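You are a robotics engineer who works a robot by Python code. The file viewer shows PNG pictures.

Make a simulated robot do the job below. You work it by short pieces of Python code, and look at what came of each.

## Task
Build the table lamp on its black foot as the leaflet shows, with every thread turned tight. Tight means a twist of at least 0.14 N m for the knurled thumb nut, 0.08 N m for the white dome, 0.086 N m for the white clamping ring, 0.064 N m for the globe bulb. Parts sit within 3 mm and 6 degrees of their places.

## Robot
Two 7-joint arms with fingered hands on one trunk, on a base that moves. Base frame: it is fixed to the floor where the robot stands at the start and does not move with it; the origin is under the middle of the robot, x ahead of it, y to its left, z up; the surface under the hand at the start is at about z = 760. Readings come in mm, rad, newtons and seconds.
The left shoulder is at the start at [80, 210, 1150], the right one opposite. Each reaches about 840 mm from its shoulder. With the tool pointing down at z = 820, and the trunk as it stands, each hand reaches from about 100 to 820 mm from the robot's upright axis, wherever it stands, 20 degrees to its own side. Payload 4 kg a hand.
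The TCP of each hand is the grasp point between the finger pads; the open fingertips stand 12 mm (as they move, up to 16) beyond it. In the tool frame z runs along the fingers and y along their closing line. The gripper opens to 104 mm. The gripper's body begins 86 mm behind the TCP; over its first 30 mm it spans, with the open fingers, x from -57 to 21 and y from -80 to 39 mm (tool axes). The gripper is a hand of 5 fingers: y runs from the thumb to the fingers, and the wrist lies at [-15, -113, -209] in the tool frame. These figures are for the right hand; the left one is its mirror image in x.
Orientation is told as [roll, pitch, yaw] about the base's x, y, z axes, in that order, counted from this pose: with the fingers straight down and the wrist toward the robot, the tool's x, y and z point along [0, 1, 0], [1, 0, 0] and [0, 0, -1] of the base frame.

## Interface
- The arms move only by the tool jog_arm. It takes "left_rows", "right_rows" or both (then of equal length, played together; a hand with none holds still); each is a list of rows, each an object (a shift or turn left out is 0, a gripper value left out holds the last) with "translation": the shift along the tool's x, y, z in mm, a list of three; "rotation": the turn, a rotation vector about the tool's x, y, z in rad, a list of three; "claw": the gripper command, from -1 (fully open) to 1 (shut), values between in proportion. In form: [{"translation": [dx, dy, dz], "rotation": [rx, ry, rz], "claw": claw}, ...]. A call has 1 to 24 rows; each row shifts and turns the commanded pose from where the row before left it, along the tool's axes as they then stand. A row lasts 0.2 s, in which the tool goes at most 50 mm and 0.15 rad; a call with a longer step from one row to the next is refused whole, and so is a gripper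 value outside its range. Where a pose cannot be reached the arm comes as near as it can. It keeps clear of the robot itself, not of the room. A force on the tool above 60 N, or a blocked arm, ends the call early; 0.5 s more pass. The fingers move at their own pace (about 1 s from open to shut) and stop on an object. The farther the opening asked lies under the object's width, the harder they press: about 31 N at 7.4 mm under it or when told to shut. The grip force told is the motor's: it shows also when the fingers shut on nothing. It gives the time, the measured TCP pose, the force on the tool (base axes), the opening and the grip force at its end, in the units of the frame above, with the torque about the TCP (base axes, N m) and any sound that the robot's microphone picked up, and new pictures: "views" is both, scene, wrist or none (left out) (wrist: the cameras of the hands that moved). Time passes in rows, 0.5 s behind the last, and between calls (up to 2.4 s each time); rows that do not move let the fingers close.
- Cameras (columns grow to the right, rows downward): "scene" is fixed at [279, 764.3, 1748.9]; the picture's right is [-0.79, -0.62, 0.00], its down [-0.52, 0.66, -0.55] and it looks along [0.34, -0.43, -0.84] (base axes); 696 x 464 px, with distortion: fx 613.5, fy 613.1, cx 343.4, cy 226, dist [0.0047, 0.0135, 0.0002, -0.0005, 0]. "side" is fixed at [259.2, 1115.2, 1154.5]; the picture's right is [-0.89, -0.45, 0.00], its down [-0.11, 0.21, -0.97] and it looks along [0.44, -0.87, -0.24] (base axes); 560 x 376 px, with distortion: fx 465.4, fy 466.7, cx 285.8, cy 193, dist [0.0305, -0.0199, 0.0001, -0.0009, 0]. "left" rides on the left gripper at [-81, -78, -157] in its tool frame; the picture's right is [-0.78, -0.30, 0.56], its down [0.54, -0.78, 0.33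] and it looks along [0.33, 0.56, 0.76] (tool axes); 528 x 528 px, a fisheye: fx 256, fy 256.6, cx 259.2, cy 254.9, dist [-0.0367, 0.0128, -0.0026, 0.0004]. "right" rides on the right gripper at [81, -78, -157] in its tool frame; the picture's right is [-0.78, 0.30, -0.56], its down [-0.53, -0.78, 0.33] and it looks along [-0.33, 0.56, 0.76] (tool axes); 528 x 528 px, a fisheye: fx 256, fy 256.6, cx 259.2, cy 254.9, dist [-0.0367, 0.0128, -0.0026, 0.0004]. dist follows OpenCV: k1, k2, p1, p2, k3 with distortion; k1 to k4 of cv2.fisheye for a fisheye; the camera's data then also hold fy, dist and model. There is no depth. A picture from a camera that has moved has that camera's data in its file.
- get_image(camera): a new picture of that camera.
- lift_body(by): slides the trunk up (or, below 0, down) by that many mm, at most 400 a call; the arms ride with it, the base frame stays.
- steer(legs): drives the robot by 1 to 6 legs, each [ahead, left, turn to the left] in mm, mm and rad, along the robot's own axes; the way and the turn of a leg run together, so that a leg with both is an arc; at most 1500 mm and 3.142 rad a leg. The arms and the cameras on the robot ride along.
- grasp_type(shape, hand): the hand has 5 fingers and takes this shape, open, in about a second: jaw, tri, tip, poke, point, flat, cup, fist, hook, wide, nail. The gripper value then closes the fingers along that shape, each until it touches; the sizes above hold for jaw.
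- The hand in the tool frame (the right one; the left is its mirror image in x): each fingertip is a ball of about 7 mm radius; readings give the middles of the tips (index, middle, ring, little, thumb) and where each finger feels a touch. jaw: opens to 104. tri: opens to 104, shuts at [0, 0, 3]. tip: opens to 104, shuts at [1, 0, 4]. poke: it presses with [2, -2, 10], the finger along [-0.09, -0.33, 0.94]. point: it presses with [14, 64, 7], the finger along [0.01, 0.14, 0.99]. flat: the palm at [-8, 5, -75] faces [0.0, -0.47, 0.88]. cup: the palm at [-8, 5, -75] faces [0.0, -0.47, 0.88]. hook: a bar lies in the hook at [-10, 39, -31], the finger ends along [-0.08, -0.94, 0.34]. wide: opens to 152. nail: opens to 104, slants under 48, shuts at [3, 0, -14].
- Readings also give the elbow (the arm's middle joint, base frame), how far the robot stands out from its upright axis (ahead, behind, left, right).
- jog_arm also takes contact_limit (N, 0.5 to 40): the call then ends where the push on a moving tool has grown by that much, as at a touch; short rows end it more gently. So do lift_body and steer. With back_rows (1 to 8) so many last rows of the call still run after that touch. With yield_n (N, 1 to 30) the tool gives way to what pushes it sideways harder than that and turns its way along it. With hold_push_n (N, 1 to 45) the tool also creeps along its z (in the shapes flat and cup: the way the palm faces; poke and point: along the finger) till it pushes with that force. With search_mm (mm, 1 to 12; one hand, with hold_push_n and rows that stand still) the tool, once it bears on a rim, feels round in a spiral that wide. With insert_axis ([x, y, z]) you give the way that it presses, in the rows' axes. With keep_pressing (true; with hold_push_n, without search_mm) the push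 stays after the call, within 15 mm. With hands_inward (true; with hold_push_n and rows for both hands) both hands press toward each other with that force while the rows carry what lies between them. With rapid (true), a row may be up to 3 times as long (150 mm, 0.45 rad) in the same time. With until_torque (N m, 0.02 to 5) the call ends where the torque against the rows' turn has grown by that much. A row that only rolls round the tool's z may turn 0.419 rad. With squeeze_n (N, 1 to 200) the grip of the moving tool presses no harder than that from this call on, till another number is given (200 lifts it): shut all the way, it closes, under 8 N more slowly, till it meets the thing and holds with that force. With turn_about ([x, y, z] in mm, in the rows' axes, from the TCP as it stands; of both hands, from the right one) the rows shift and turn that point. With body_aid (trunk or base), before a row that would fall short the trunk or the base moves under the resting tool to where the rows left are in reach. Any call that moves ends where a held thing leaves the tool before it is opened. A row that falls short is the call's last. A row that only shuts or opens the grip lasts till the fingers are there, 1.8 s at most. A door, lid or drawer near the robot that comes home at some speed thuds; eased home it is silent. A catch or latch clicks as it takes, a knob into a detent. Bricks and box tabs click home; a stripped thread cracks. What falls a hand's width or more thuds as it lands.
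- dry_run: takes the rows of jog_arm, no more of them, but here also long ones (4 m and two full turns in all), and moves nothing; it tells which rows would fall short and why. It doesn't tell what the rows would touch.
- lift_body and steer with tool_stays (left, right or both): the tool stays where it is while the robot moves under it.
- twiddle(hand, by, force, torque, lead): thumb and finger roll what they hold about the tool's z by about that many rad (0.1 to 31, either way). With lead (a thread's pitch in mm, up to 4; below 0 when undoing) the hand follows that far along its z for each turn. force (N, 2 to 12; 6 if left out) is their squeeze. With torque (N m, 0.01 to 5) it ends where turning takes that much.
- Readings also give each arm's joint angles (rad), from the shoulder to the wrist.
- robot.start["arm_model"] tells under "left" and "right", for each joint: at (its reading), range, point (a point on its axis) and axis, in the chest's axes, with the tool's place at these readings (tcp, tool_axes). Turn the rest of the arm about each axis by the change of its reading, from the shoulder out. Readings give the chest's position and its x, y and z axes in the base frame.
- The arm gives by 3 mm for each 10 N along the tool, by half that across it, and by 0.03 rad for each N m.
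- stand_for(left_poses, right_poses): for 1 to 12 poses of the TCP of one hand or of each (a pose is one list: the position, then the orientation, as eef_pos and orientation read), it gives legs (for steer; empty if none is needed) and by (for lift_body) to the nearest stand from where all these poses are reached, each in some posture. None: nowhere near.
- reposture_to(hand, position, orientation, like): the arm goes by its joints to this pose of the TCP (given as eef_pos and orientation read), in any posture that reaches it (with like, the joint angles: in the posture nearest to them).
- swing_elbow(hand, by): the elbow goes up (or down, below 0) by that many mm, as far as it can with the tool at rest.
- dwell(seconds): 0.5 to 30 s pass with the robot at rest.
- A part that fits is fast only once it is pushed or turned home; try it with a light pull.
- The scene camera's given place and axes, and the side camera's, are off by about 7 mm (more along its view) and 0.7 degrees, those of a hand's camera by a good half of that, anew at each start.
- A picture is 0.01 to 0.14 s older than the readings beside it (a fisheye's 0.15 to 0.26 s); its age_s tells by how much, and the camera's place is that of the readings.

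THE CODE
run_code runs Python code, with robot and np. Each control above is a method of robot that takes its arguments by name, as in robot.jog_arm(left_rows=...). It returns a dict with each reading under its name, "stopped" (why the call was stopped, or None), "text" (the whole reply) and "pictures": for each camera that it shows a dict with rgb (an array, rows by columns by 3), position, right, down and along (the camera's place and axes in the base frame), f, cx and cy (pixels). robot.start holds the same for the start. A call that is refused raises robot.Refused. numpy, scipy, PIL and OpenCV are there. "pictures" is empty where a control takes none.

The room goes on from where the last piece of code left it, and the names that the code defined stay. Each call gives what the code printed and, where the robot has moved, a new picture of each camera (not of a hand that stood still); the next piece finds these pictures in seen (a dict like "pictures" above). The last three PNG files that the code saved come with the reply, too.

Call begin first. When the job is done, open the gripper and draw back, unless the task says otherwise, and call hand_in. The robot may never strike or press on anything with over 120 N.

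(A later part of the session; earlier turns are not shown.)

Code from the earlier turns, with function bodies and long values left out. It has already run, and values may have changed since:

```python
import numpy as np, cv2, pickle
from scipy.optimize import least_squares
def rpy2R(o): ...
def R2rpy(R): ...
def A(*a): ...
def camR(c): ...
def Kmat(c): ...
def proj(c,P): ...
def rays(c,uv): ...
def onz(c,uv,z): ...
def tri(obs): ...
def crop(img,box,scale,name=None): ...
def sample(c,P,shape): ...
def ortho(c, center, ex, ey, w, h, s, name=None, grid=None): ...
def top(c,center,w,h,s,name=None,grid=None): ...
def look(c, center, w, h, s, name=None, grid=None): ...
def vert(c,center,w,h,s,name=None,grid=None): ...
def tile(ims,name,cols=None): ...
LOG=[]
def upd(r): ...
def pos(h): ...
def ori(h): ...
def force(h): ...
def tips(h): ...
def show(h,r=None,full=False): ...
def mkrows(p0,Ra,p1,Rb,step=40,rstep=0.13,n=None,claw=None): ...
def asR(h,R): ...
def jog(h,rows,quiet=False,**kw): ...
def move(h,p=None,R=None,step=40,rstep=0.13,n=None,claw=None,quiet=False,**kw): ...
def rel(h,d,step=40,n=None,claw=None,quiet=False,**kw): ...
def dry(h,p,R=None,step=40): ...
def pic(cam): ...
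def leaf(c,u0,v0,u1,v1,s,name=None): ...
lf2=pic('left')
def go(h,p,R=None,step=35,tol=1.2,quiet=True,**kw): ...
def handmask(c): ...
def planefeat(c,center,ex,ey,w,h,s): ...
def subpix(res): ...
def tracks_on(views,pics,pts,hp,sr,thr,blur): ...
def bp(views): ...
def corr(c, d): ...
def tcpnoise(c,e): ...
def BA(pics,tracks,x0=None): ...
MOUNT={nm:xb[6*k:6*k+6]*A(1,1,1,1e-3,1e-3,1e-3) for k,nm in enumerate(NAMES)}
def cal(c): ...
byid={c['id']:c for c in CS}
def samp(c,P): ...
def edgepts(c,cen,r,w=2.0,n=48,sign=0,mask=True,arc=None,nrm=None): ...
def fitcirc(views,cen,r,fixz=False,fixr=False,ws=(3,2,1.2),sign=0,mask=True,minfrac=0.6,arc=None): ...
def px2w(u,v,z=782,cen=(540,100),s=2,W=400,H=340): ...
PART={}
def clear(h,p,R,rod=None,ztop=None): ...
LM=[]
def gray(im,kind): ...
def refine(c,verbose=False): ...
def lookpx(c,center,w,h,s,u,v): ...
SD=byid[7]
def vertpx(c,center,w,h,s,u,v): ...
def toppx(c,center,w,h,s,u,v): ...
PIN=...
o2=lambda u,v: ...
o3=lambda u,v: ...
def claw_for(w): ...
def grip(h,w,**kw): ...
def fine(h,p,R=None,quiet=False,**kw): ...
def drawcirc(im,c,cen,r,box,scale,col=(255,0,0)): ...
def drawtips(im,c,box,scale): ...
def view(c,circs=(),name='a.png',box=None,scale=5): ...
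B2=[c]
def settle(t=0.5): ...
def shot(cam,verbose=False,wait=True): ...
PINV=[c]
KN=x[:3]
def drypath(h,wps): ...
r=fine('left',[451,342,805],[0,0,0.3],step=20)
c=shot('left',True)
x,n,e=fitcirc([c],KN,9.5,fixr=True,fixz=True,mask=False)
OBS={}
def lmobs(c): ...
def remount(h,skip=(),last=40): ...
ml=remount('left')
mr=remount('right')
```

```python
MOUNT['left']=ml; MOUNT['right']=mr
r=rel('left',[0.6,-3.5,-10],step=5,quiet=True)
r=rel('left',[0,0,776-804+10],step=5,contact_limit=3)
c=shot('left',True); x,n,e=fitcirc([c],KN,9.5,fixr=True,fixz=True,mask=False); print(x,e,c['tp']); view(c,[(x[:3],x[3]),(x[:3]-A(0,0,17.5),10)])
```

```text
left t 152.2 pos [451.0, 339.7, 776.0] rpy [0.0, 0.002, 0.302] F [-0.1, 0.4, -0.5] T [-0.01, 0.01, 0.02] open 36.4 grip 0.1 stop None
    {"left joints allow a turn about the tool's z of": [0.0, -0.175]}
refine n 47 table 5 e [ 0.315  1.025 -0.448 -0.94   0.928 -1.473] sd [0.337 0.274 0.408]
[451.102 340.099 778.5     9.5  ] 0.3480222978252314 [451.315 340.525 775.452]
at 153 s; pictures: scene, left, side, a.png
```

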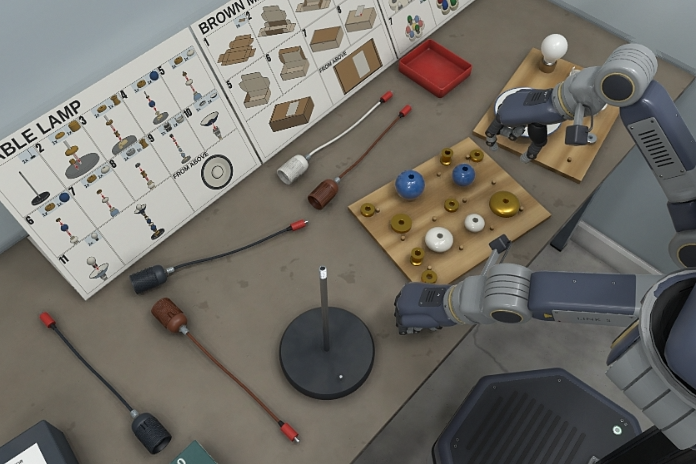

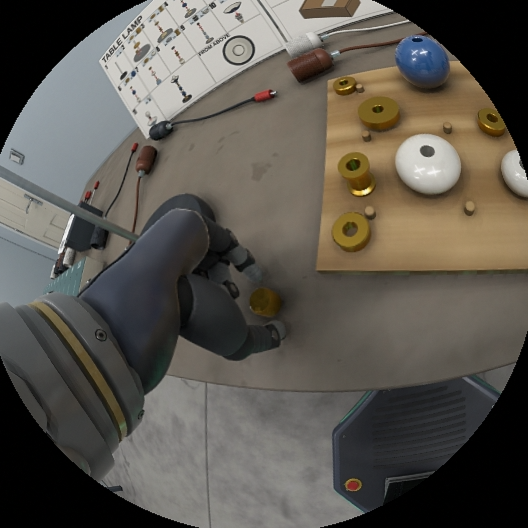

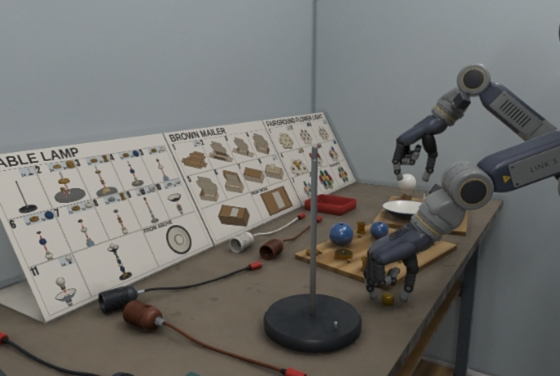

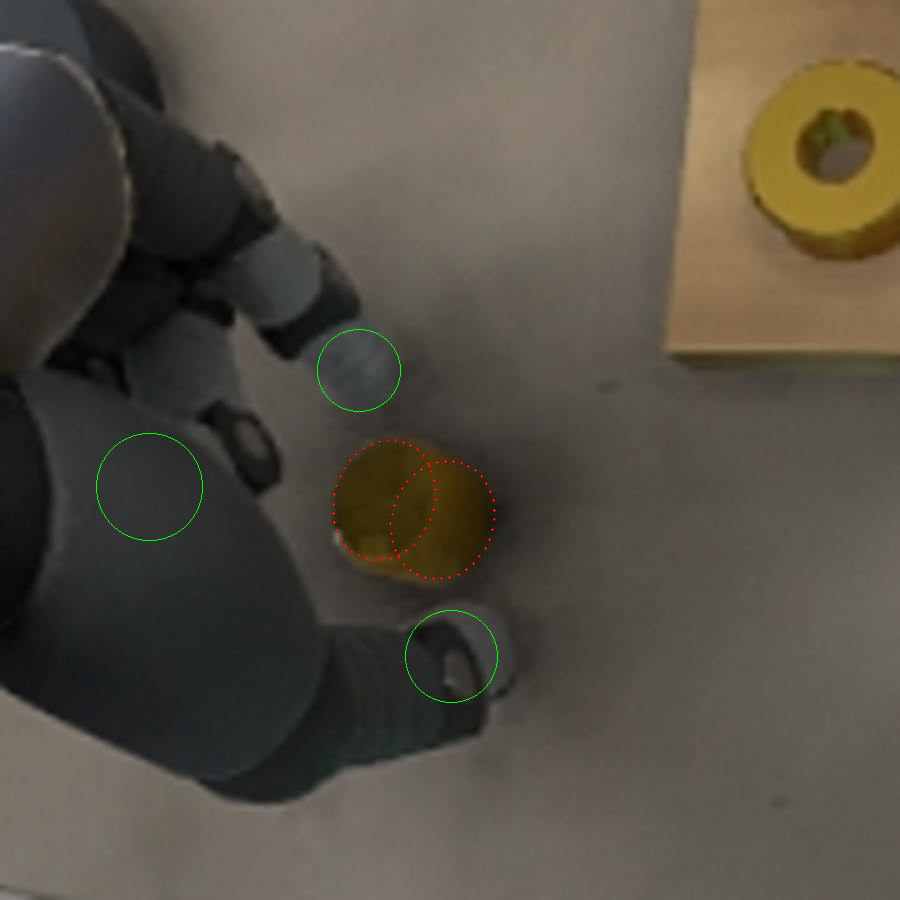

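```python
r=jog('left',[{'claw':1}],squeeze_n=12)
kg=shot('left',True)
r=rel('left',[0,0,45],step=10)
print([clear('left',p,[0,0,y]) for p,y in [([430,400,822],0.4),([430,480,822],0.5),([440,510,822],0.6),([489,504.6,815],0.7)]])
drypath('left',[([430,400,822],[0,0,0.4]),([435,510,822],[0,0,0.6]),([489,504.6,822],[0,0,0.7]),([489,504.6,790],None)])
```

```text
left t 154.2 pos [451.0, 339.5, 775.8] rpy [0.0, 0.002, 0.302] F [-0.2, -0.1, 0.7] T [-0.01, -0.03, 0.0] open 16.5 grip 5.2 stop None
    {'left_mean force': [-0.01, 0.05, 0.28], 'left_touch': [[0.3, 10.0, 3.6], None, None, None, [0.5, -10.5, 3.4]], 'right_mean force': [0.03, -0.03, -0.17], "left joints allow a turn about the tool's z of": [0.0, -0.175]}
refine n 47 table 5 e [ 0.305  0.93  -0.421 -0.874  1.106 -1.376] sd [0.338 0.276 0.412]
left t 156.2 pos [452.8, 340.1, 821.7] rpy [0.0, 0.002, 0.303] F [-0.3, 0.4, 0.0] T [0.01, 0.01, 0.01] open 17.1 grip 5.1 stop None
    {'left_touch': [[0.0, 9.6, 3.4], None, None, None, [0.5, -11.4, 3.1]], "left joints allow a turn about the tool's z of": [0.0, -0.175]}
[array([ 62.,  63., 113., 202.]), array([ 38.,  45.,  92., 143.]), array([ 53.,  63.,  83., 110.]), array([23., 33., 32., 72.])]
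every row is in reach
at 156 s; pictures: scene, left, side
```

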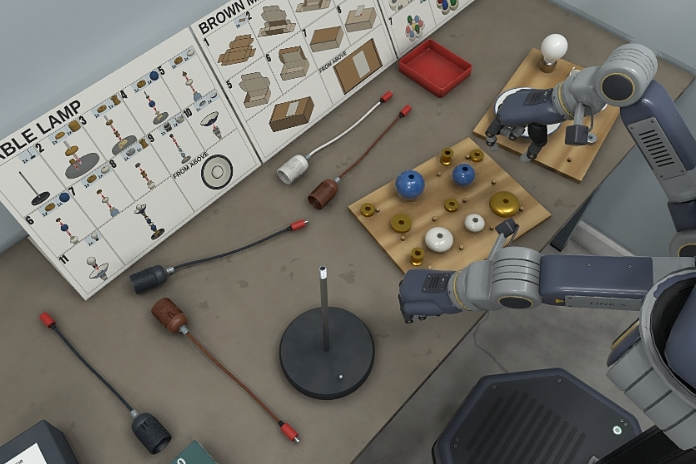

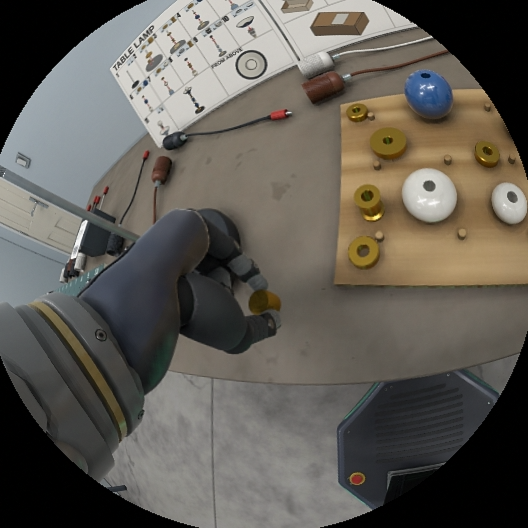

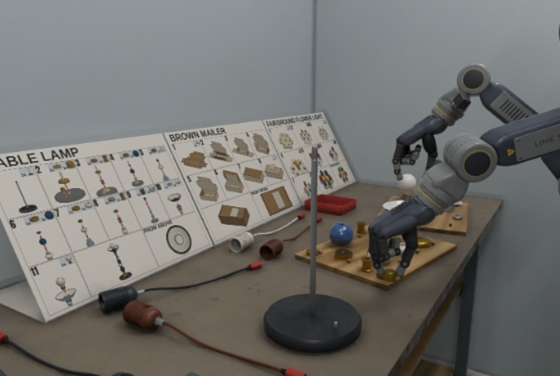

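```python
for p,y in [([425,400,824],0.4),([425,515,824],0.6),([470,515,822],0.7)]:
    r=go('left',p,[0,0,y],step=15); print(r['left_eef_pos'],r['left_elbow'],r['left_ft_force'])
r=fine('left',[489,504.6,817],[0,0,0.7],step=8); show('left',full=True)
c=shot('left',True); PINV.append(c)
x,n,e=fitcirc([c],c['tp']+A(0,0,3),9.8,fixr=True,fixz=True,mask=False); print(x,e,c['tp']); view(c,[(x[:3],x[3]),(x[:3]-A(0,0,17.5),10.3),(PIN,3),(PIN-A(0,0,15.5),3)])
```

```text
[423.8, 401.4, 825.6] [85.5, 189.6, 1100.1] [0.8, 0.0, 0.1]
[425.6, 512.9, 823.7] [123.7, 236.6, 1033.1] [-0.9, -0.1, -0.5]
[469.0, 514.7, 822.3] [159.3, 243.4, 1022.8] [-0.1, -0.2, 0.8]
left t 162.5 pos [489.7, 504.1, 816.5] rpy [-0.003, 0.0, 0.696] F [-0.2, -0.4, -1.1] T [-0.01, 0.01, 0.02] open 16.7 grip 5.1 stop None
    {'left_touch': [[0.7, 9.7, 4.3], None, None, None, [0.9, -11.5, 3.2]], "left joints allow a turn about the tool's z of": [4.363, -0.698]}
left t 162.5 pos [489.7, 504.1, 816.5] rpy [-0.003, 0.0, 0.696] F [-0.2, -0.4, -1.1] T [-0.01, 0.01, 0.02] open 16.7 grip 5.1 stop None
    {'left_touch': [[0.7, 9.7, 4.3], None, None, None, [0.9, -11.5, 3.2]], "left joints allow a turn about the tool's z of": [4.363, -0.698]}
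    tips [[-0.1, 13.6, 4.8], [8.1, -2.9, -58.3], [24.4, -5.4, -65.2], [36.3, -6.5, -70.0], [0.6, -17.2, 2.4]] q [1.592, -0.6, -1.075, 1.901, -0.579, -0.939, 0.105] elbow [151.4, 261.7, 1005.5] chest [87.3, 228.5, 1247.0]
refine n 14 table 5 e [ 1.279  0.538 -0.077  0.524  0.28  -1.114] sd [0.226 0.254 0.461]
[486.475 503.527 820.223   9.8  ] 0.3045767341473642 [489.579 504.638 817.223]
at 163 s; pictures: scene, left, side, a.png
```

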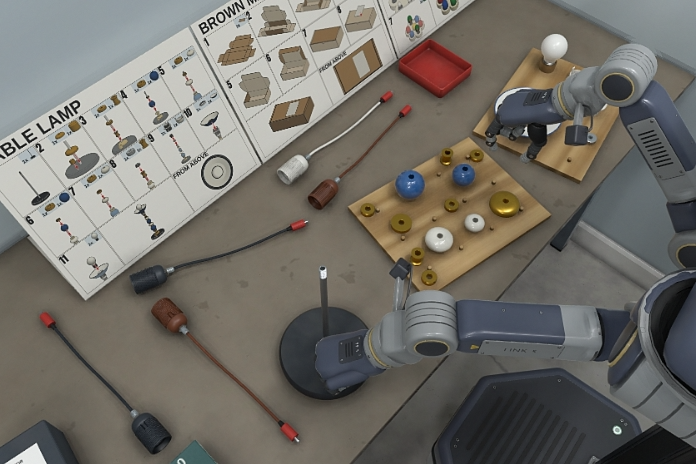

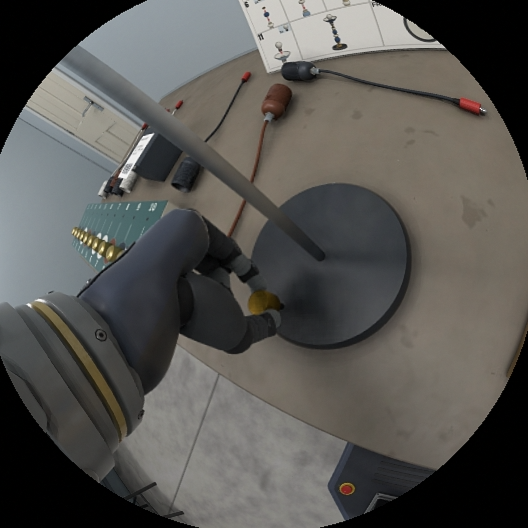

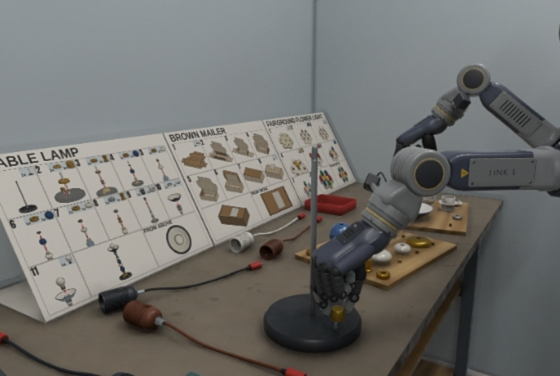

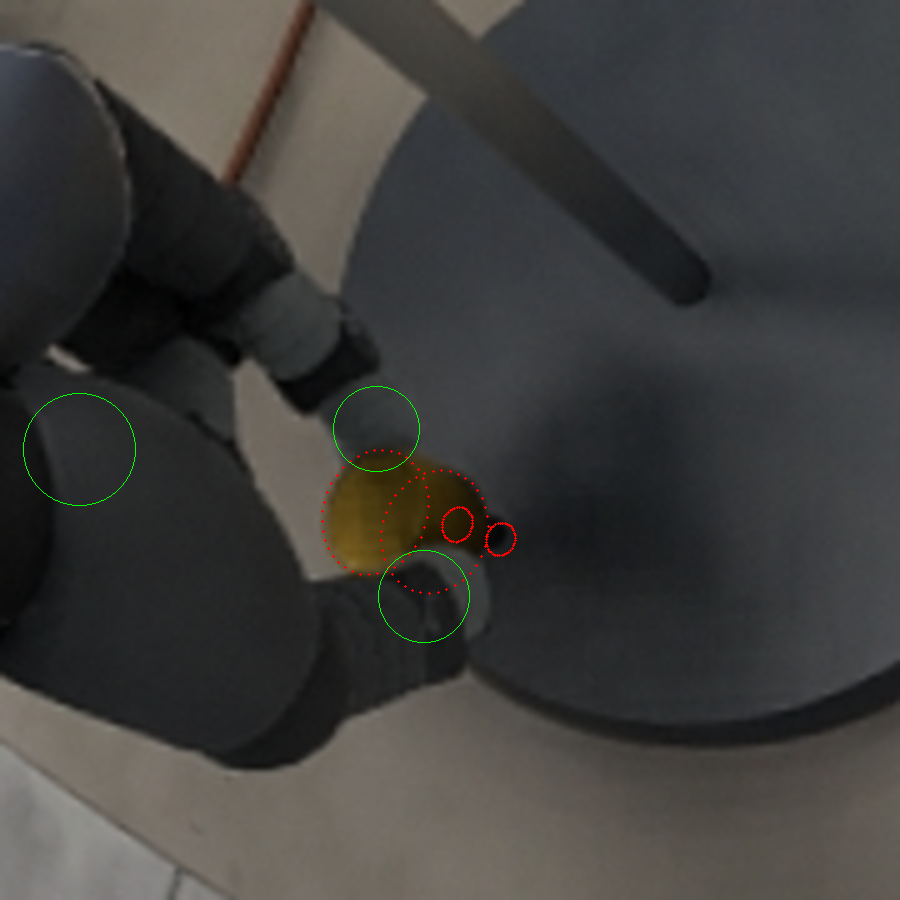

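```python
def camposes(h,p,o):
    R=asR(h,o); return A(*p)+R@A(81 if h=='right' else -81,-78,-157), A(*p)+R@A(-15 if h=='right' else 15,-113,-209)
print(camposes('right',[690,390,850],[0.9,0,0.9]), clear('right',[690,390,850],[0.9,0,0.9]))
drypath('right',[([620,200,920],[0.5,0,0.5]),([690,390,850],[0.9,0,0.9])])
s=shot('side'); vert(s,[489,504.6,800],60,60,12,'a.png',grid=5);
```

```text
(array([ 698.409,  283.752, 1011.042]), array([755.305, 193.921, 968.167])) [192. 151. 209. 225.]
right hand would fall short: row 21, 22, 23, 24 (row 21: joint 4 at its end (1 is at the shoulder); short by 6.0 mm and 0.017 rad; no clear posture reaches the last pose from here; it does with the base 100.0 mm ahead and 0.0 to the left and the trunk moved by -150.0; with body_aid the robot looks for a place from which the rows are in reach)
at 163 s; pictures: scene, side, a.png
```

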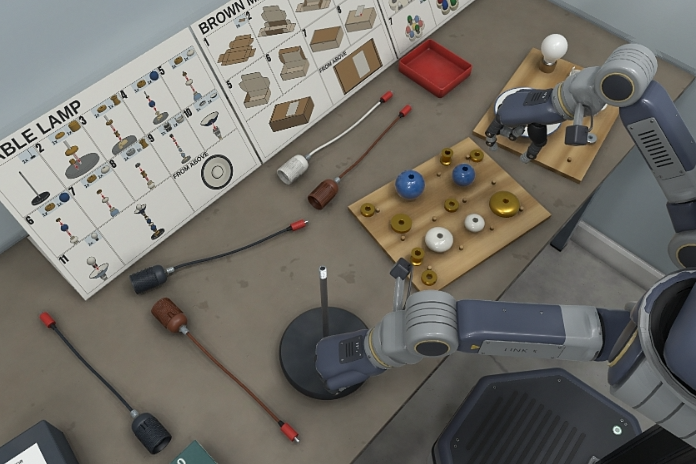

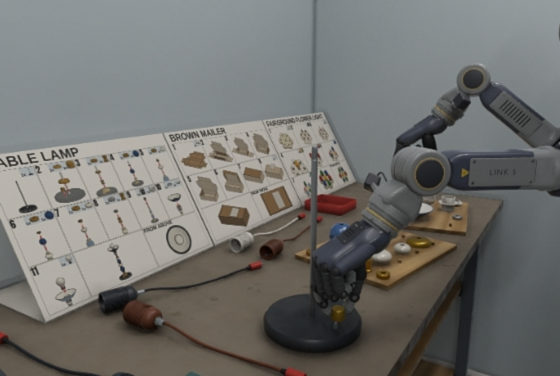

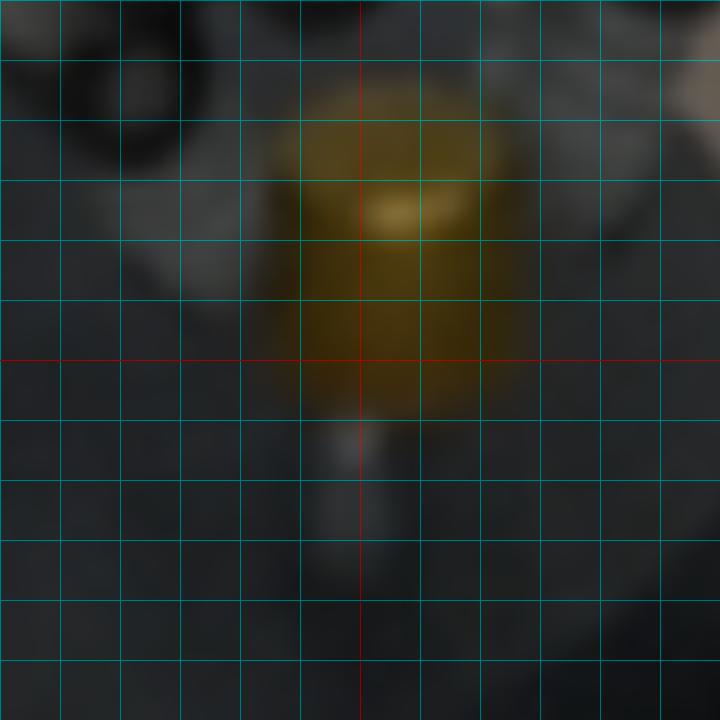

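```python
r=rel('left',[3.4,0.3,-3],n=2)
s=shot('side'); i1=vert(s,[489,504.6,800],60,60,10,grid=5)
r=rel('left',[0,0,-20],step=1.0,contact_limit=2.5)
s=shot('side'); i2=vert(s,[489,504.6,800],60,60,10,grid=5); show('left'); tile([i1,i2],'a.png')
```

```text
left t 164.1 pos [492.3, 502.1, 814.5] rpy [-0.002, 0.0, 0.696] F [0.5, 0.5, -0.4] T [0.01, 0.02, 0.0] open 16.7 grip 5.5 stop None
    {'left_touch': [[0.3, 10.1, 3.8], None, None, None, [1.4, -11.5, 3.2]], "left joints allow a turn about the tool's z of": [4.363, -0.698]}
left t 168.8 pos [491.7, 502.7, 798.7] rpy [-0.003, -0.002, 0.696] F [2.1, -1.0, 2.7] T [-0.01, -0.03, 0.01] open 15.6 grip 8.1 stop stopped in row 18 (left hand): the force on the tool changed by as much as was asked; the commanded pose now lies on the row's line, as far along as the tool got
    {'left_touch': [[1.6, 9.5, 3.6], None, None, None, [1.2, -10.6, 3.3]], "left joints allow a turn about the tool's z of": [4.189, -0.698], 'heard': 'snap', 'stopped in row 18 (left hand)': "the force on the tool changed by as much as was asked; the commanded pose now lies on the row's line, as far along as the tool got"}
left t 169.3 pos [491.6, 502.8, 798.6] rpy [-0.003, 0.0, 0.696] F [1.5, -0.6, 1.8] T [0.0, -0.02, 0.01] open 16.0 grip 11.7 stop None
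    {'left_mean force': [2.02, -0.47, 1.88], 'left_touch': [[-0.2, 10.1, 4.2], None, None, None, [0.6, -11.7, 3.0]], 'right_mean force': [-0.21, -0.04, -0.27]}
at 169 s; pictures: scene, left, side, a.png
```

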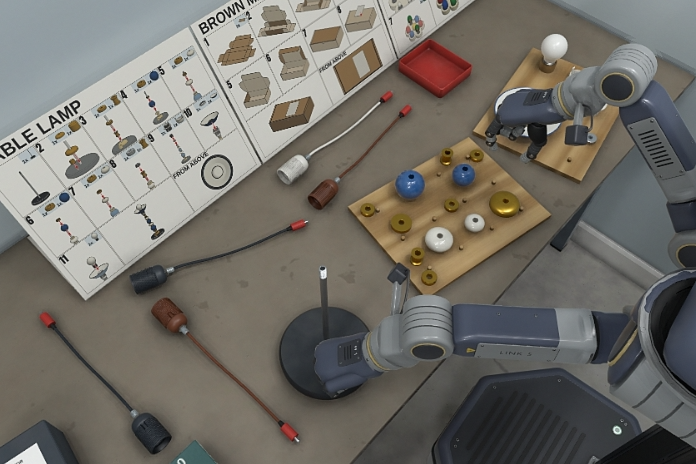

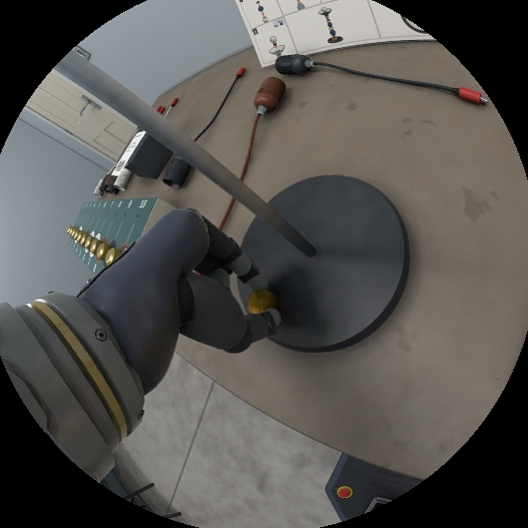

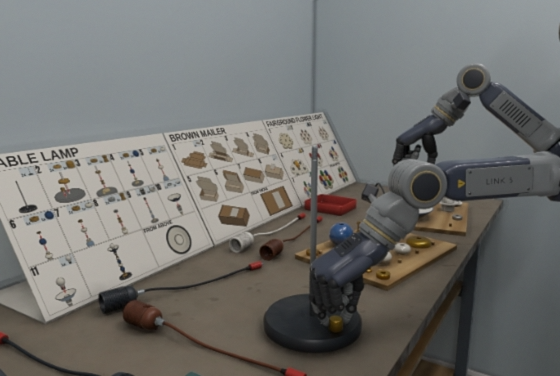

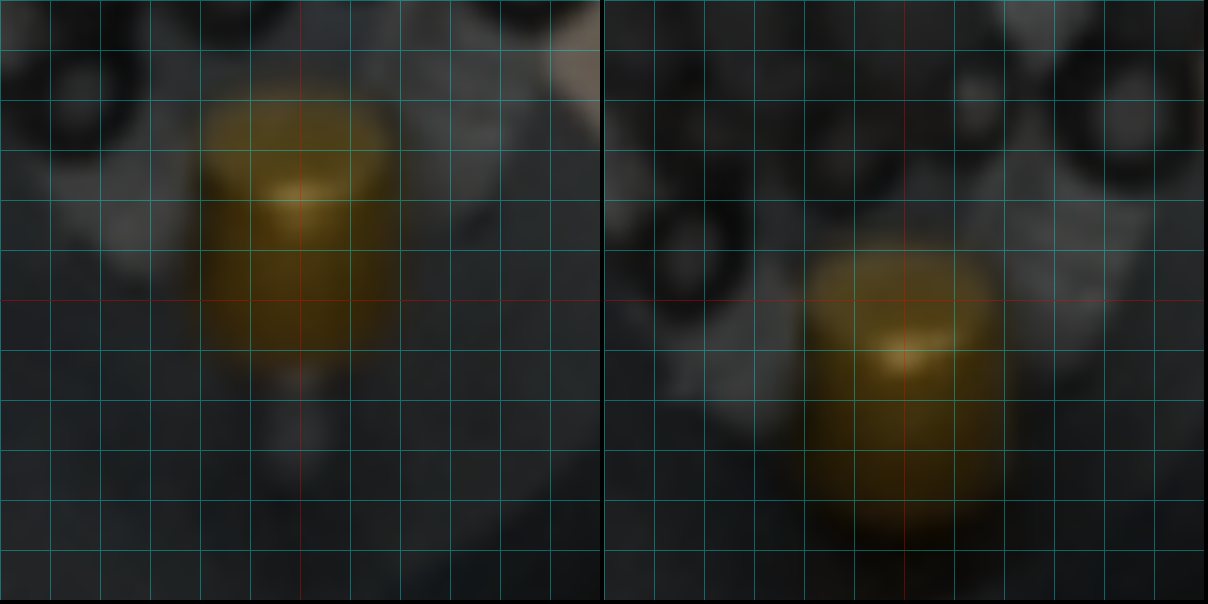

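```python
def mf(h):
    r=upd(robot.dwell(seconds=0.6)); return np.array(r[h+'_mean force'])
r=rel('left',[0.3,0,-6],step=0.5,contact_limit=6); print(mf('left'))
s=shot('side'); i3=vert(s,[489,504.6,800],60,60,10,grid=5); tile([i2,i3],'a.png')
```

```text
left t 172.1 pos [493.0, 502.9, 798.1] rpy [-0.003, 0.0, 0.696] F [0.1, -0.1, 4.1] T [0.01, 0.03, 0.03] open 15.9 grip 12.3 stop stopped in row 11 (left hand): the force on the tool changed by as much as was asked; the commanded pose now lies on the row's line, as far along as the tool got
    {'left_touch': [[0.2, 8.6, 4.6], None, None, None, [0.2, -11.1, 3.2]], "left joints allow a turn about the tool's z of": [4.189, -0.698], 'stopped in row 11 (left hand)': "the force on the tool changed by as much as was asked; the commanded pose now lies on the row's line, as far along as the tool got"}
[-0.19 -0.6   3.76]
at 173 s; pictures: scene, side, a.png
```

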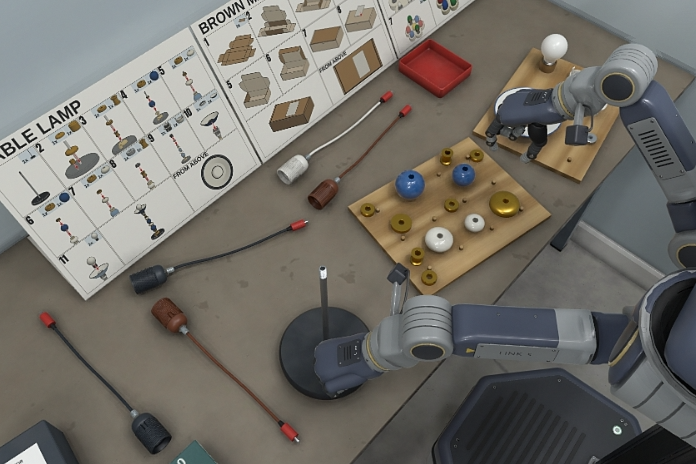

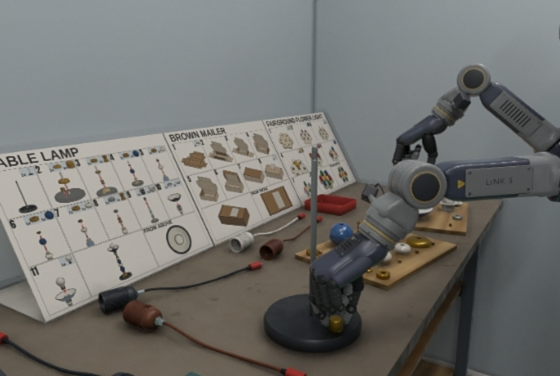

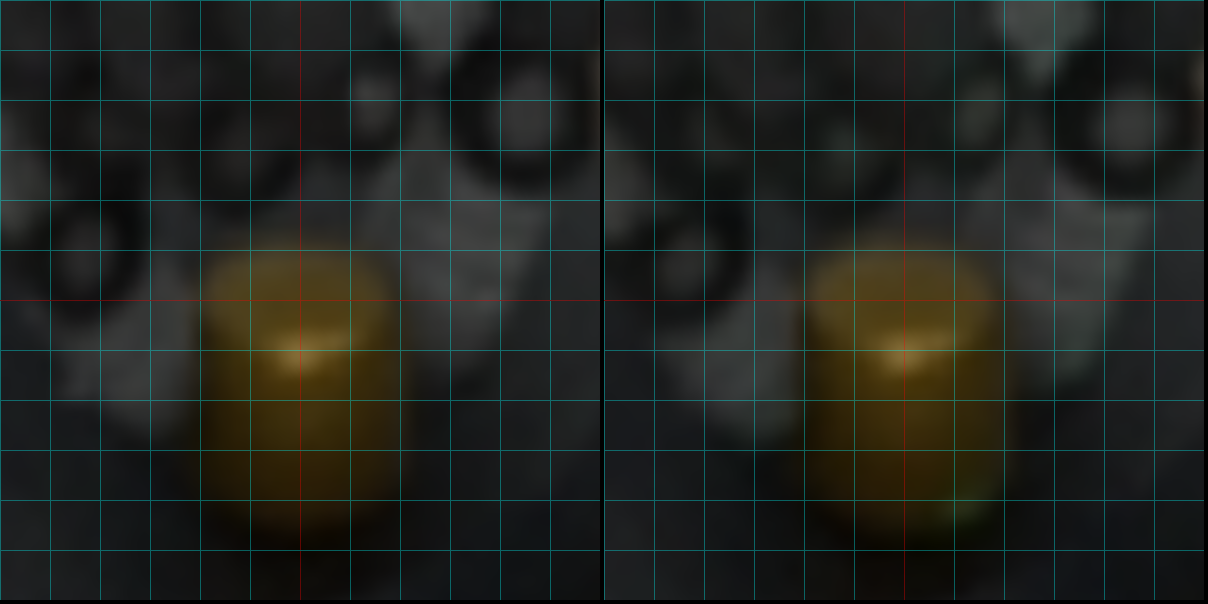

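```python
for i in range(4):
    r=rel('left',[0,0,0.9],n=1,quiet=True); f=mf('left'); print(pos('left'),f)
    if f[2]<-2: break
s=shot('side'); i4=vert(s,[489,504.6,800],60,60,10,grid=5); tile([i3,i4],'a.png')
```

```text
[493.2 503.  798.4] [-0.08 -0.88  2.38]
[493.3 503.1 798.6] [-0.58 -1.34  1.86]
[492.4 502.9 798.9] [-0.9  -1.8  -0.12]
[492.4 502.9 799.1] [ 0.3  -3.35 -1.23]
at 178 s; pictures: scene, side, a.png
```

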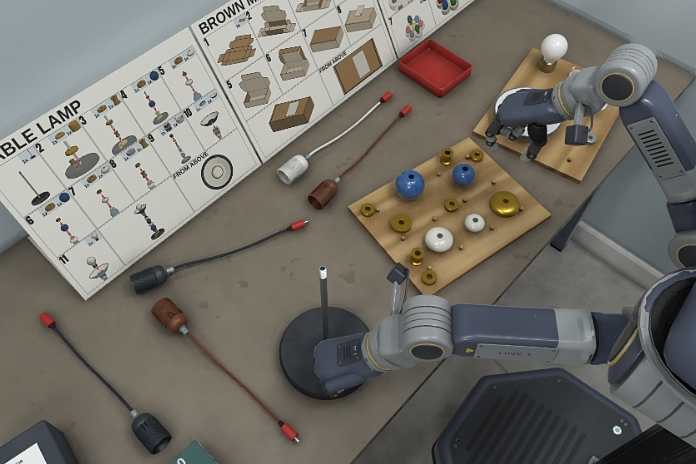

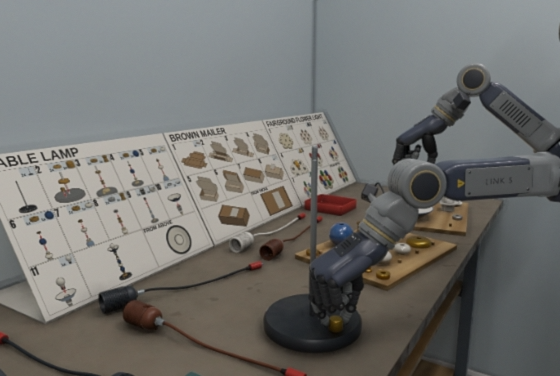

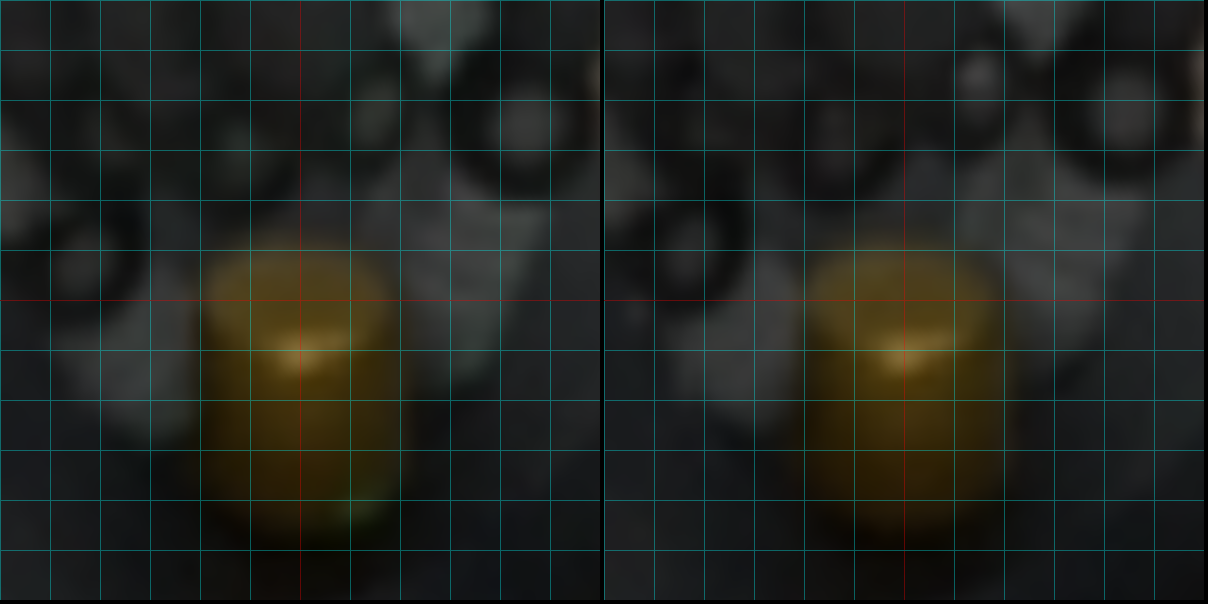

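```python
for i in range(3):
    r=rel('left',[0,-0.3,0.9],n=1,quiet=True); f=mf('left'); print(pos('left'),f)
    if f[2]<-2.5: break
s=shot('side'); i4=vert(s,[489,504.6,800],60,60,10,grid=5)
r=grip('left',36)
r=rel('left',[0,0,25],step=8,quiet=True)
r=go('left',[440,540,835],[0,0,0.5],step=12)
r=go('left',[430,660,860],[-0.3,0,0.1],step=20); show('left',full=True)
s=shot('side'); i5=vert(s,[489,504.6,800],60,60,10,grid=5); c=shot('left',True); tile([i4,i5,vert(c,[489,504.6,800],60,60,10,grid=5)],'a.png')
```

```text
[492.3 502.9 799.4] [ 0.85 -3.13 -2.89]
left t 182.0 pos [491.1, 501.7, 798.6] rpy [-0.003, -0.002, 0.697] F [-0.7, 0.7, 0.4] T [-0.02, -0.03, 0.01] open 35.2 grip 0.1 stop None
    {'left_mean force': [0.34, -0.09, 0.07], 'right_mean force': [-0.08, 0.02, -0.19], "left joints allow a turn about the tool's z of": [4.189, -0.698]}
left t 187.5 pos [429.7, 657.9, 859.3] rpy [-0.302, 0.004, 0.098] F [0.2, -0.9, 0.0] T [0.0, 0.01, -0.01] open 35.2 grip 0.0 stop None
    {"left joints allow a turn about the tool's z of": [2.793, -1.745]}
    tips [[-0.1, 25.0, 4.4], [7.8, -3.6, -47.2], [25.0, -8.1, -54.9], [36.3, -7.3, -62.3], [-0.6, -24.9, 3.0]] q [1.574, 0.213, -0.559, 1.677, 0.784, -1.606, -0.684] elbow [148.3, 481.3, 951.1] chest [86.0, 231.8, 1249.3]
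refine n 58 table 5 e [ 0.299  0.271  0.424 -1.455 -1.152  1.157] sd [0.292 0.408 0.505]
at 189 s; pictures: scene, left, side, a.png
```

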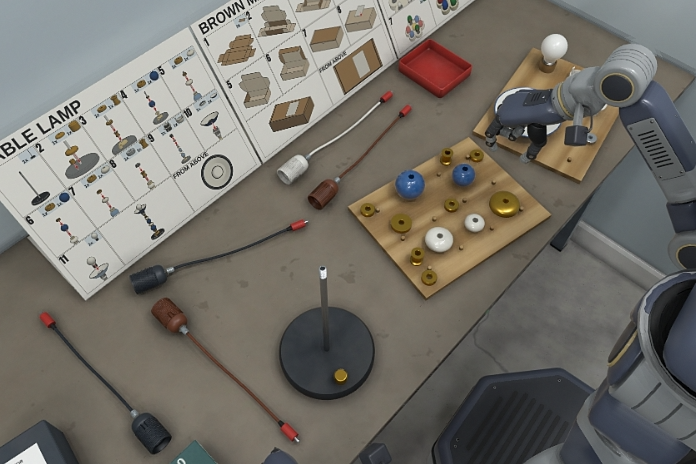

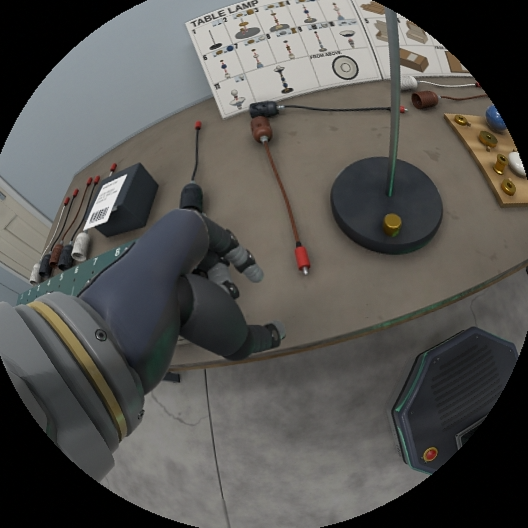

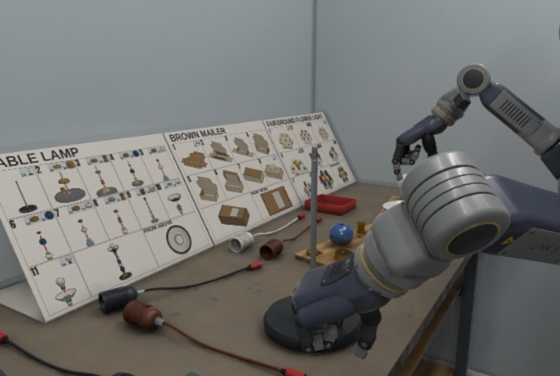

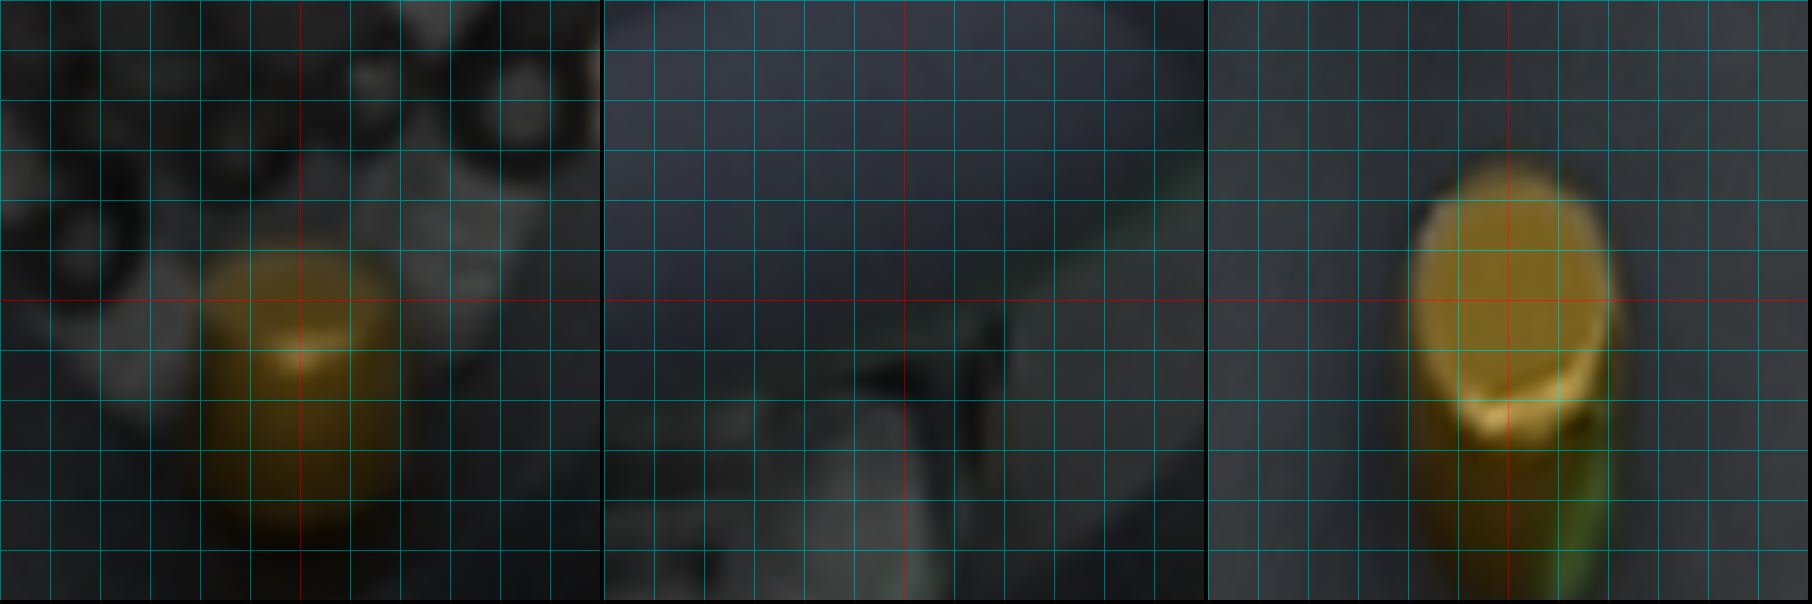

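```python
r=go('left',[430,760,900],[0,0,0.0],step=30); show('left',full=True)
cp=PART['cap'][:3]
cs=[B2[1],byid[26],byid[19],refine(cal(LOG[byid[7]['id']])) if False else SD]
tile([look(c,[cp[0],cp[1],779],80,50,10) for c in cs],'a.png',2)
print([np.degrees(np.arctan2(c['position'][2]-779,np.linalg.norm(c['position'][:2]-cp[:2]))) for c in cs])
leaf(lf2,105,20,165,90,12,'b.png');
```

```text
left t 189.9 pos [430.8, 762.5, 898.2] rpy [-0.003, -0.003, -0.004] F [0.9, 0.2, -1.2] T [-0.01, -0.05, 0.01] open 35.2 grip 0.0 stop None
    {"left joints allow a turn about the tool's z of": [2.618, -2.269]}
    tips [[-0.1, 25.0, 4.4], [7.8, -3.6, -47.2], [25.0, -8.1, -54.9], [36.3, -7.3, -62.3], [-0.6, -24.9, 3.0]] q [1.539, 0.469, -0.532, 1.576, 0.773, -1.567, -0.853] elbow [155.7, 564.6, 973.9] chest [86.1, 232.1, 1249.3]
[np.float64(28.61514334142123), np.float64(60.11043242862924), np.float64(65.22247826713559), np.float64(18.970464583880887)]
at 190 s; pictures: scene, left, side, a.png, b.png
```

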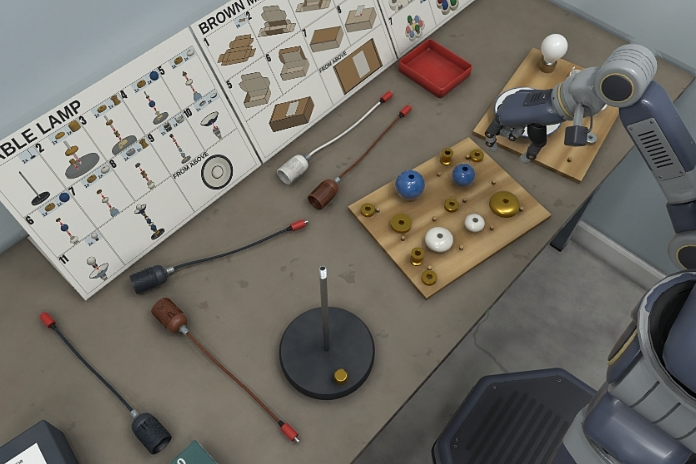

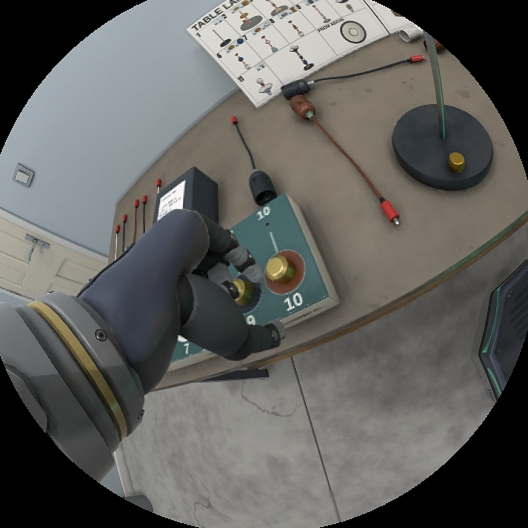

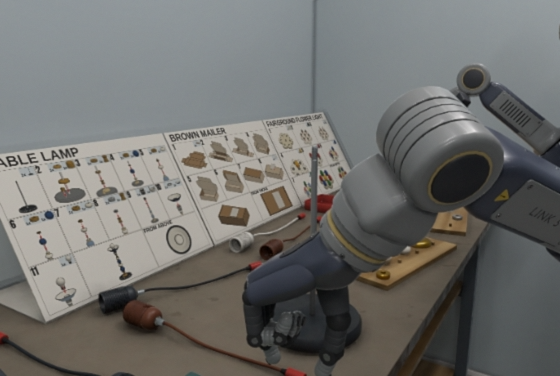

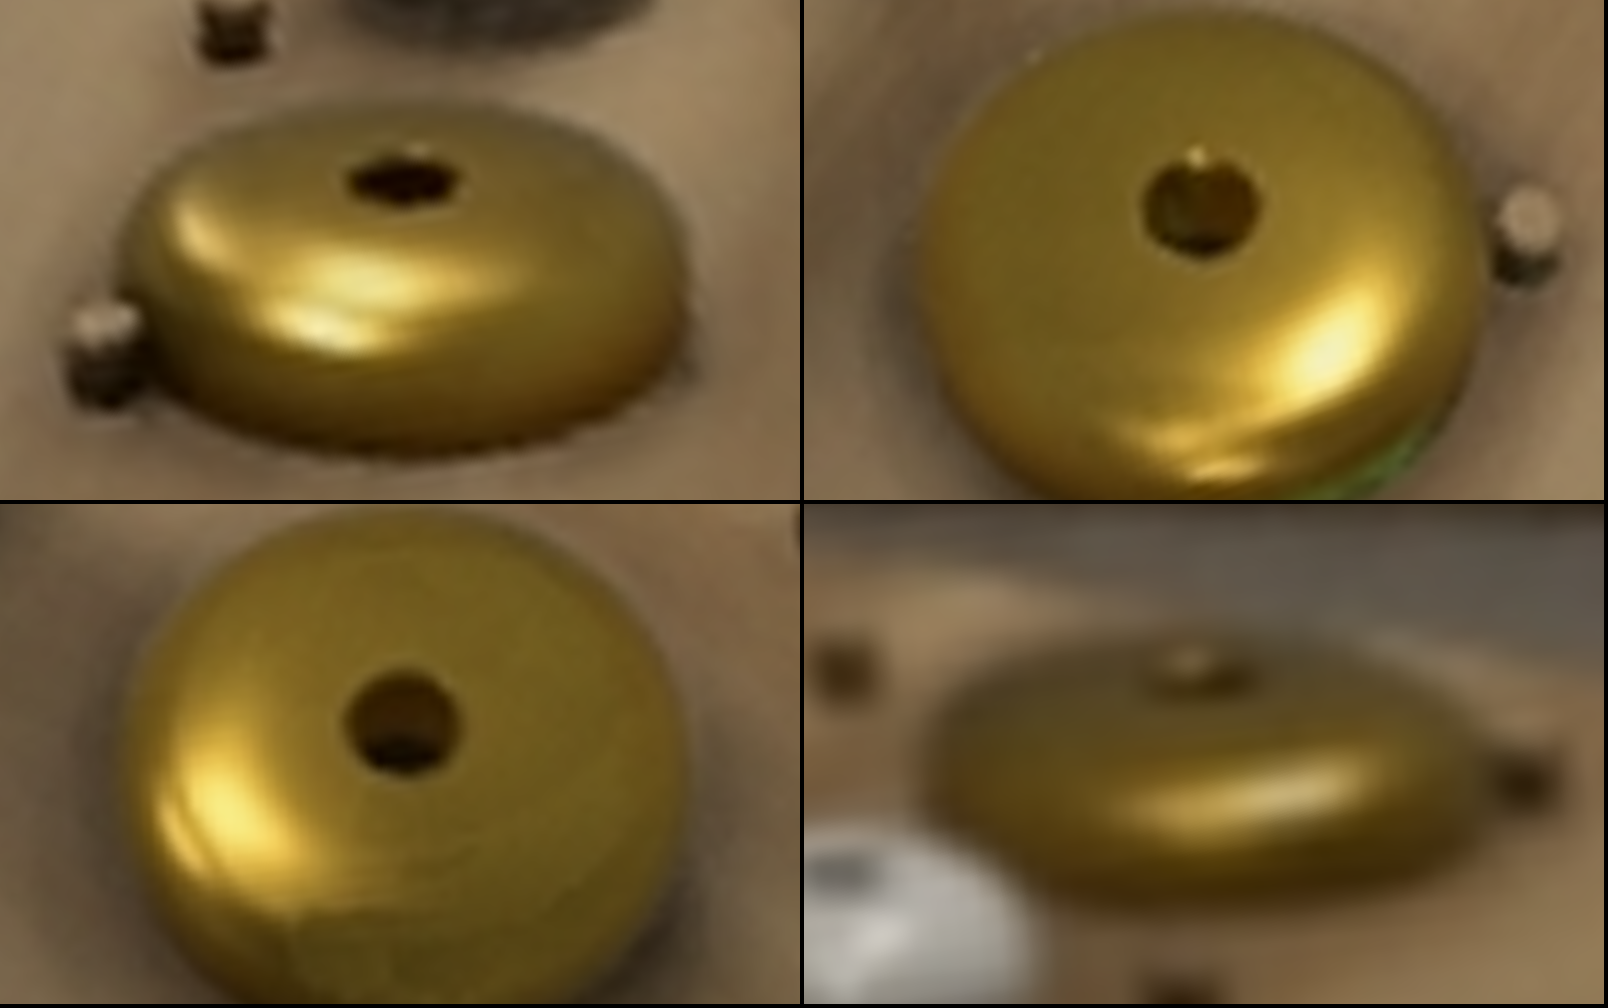

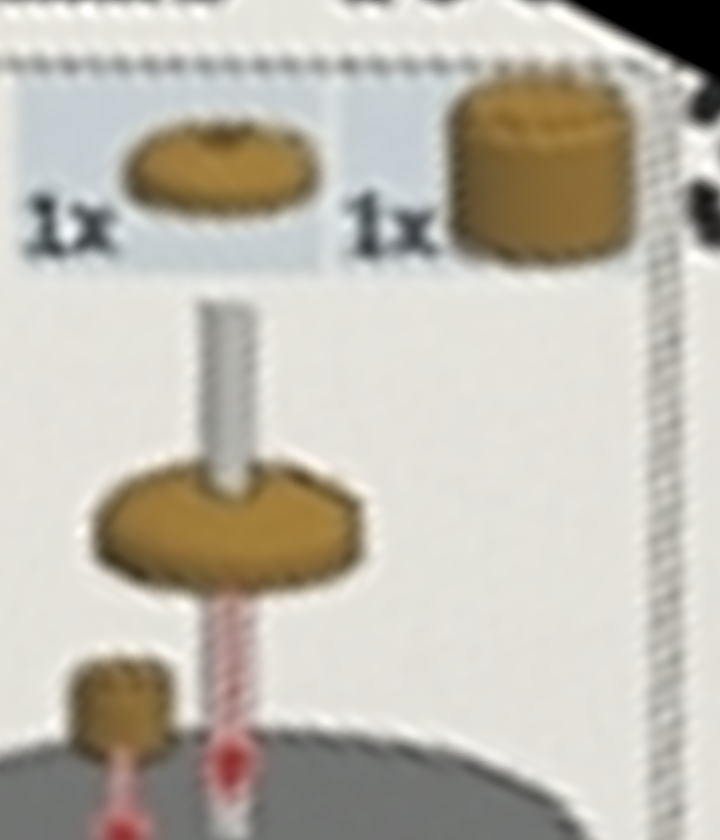

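```python
r=go('left',[380,900,950],[0,0,0.3],step=30); show('left',full=True)
r=go('right',[480,200,1100],[0.4,0,0.3],step=35,claw=claw_for(60))
HV=[]
def handshot():
    settle(); o=[]
    for cam in('scene','side'):
        c=cal(pic(cam)); c['hp']=pos('right'); c['hR']=ori('right'); c['ht']=tips('right'); o.append(c)
    return o
for p,o in [([480,380,1160],[0.6,0,0.3]),([500,400,1180],[1.2,0,0.3]),([520,380,1180],[1.2,0.0,1.0]),([500,380,1180],[0.9,-0.6,-0.2])]:
    d=robot.dry_run(right_rows=mkrows(pos('right'),ori('right'),A(*p),rpy2R(o)))
    if not d['text'].startswith('every'): print(p,o,d['text']); continue
    r=go('right',p,o); print(r['right_eef_pos'],r['right_elbow']); HV+=handshot()
tile([look(c,c['hp']+c['hR']@A(-10,0,-45),170,170,2.5) for c in HV],'a.png',4)
```

```text
left t 191.6 pos [380.6, 901.3, 950.7] rpy [0.0, -0.001, 0.307] F [-0.5, 0.0, -0.5] T [-0.01, -0.04, -0.02] open 35.2 grip 0.1 stop None
    {"left joints allow a turn about the tool's z of": [1.396, -3.316]}
    tips [[-0.1, 25.0, 4.4], [7.8, -3.6, -47.2], [25.0, -8.1, -54.9], [36.3, -7.3, -62.3], [-0.6, -24.9, 3.0]] q [1.581, 0.78, -0.41, 1.272, 0.782, -1.529, -0.756] elbow [152.5, 640.4, 1019.7] chest [86.1, 230.6, 1246.3]
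[479.3, 376.6, 1158.7] [151.3, 316.9, 1209.2]
[500.3, 400.5, 1179.9] [186.9, 318.8, 1247.3]
[519.8, 380.7, 1181.1] [343.4, 256.1, 1304.2]
[500.0, 380.1, 1180.4] [177.1, 125.0, 968.5]
at 205 s; pictures: scene, right, left, side, a.png
```

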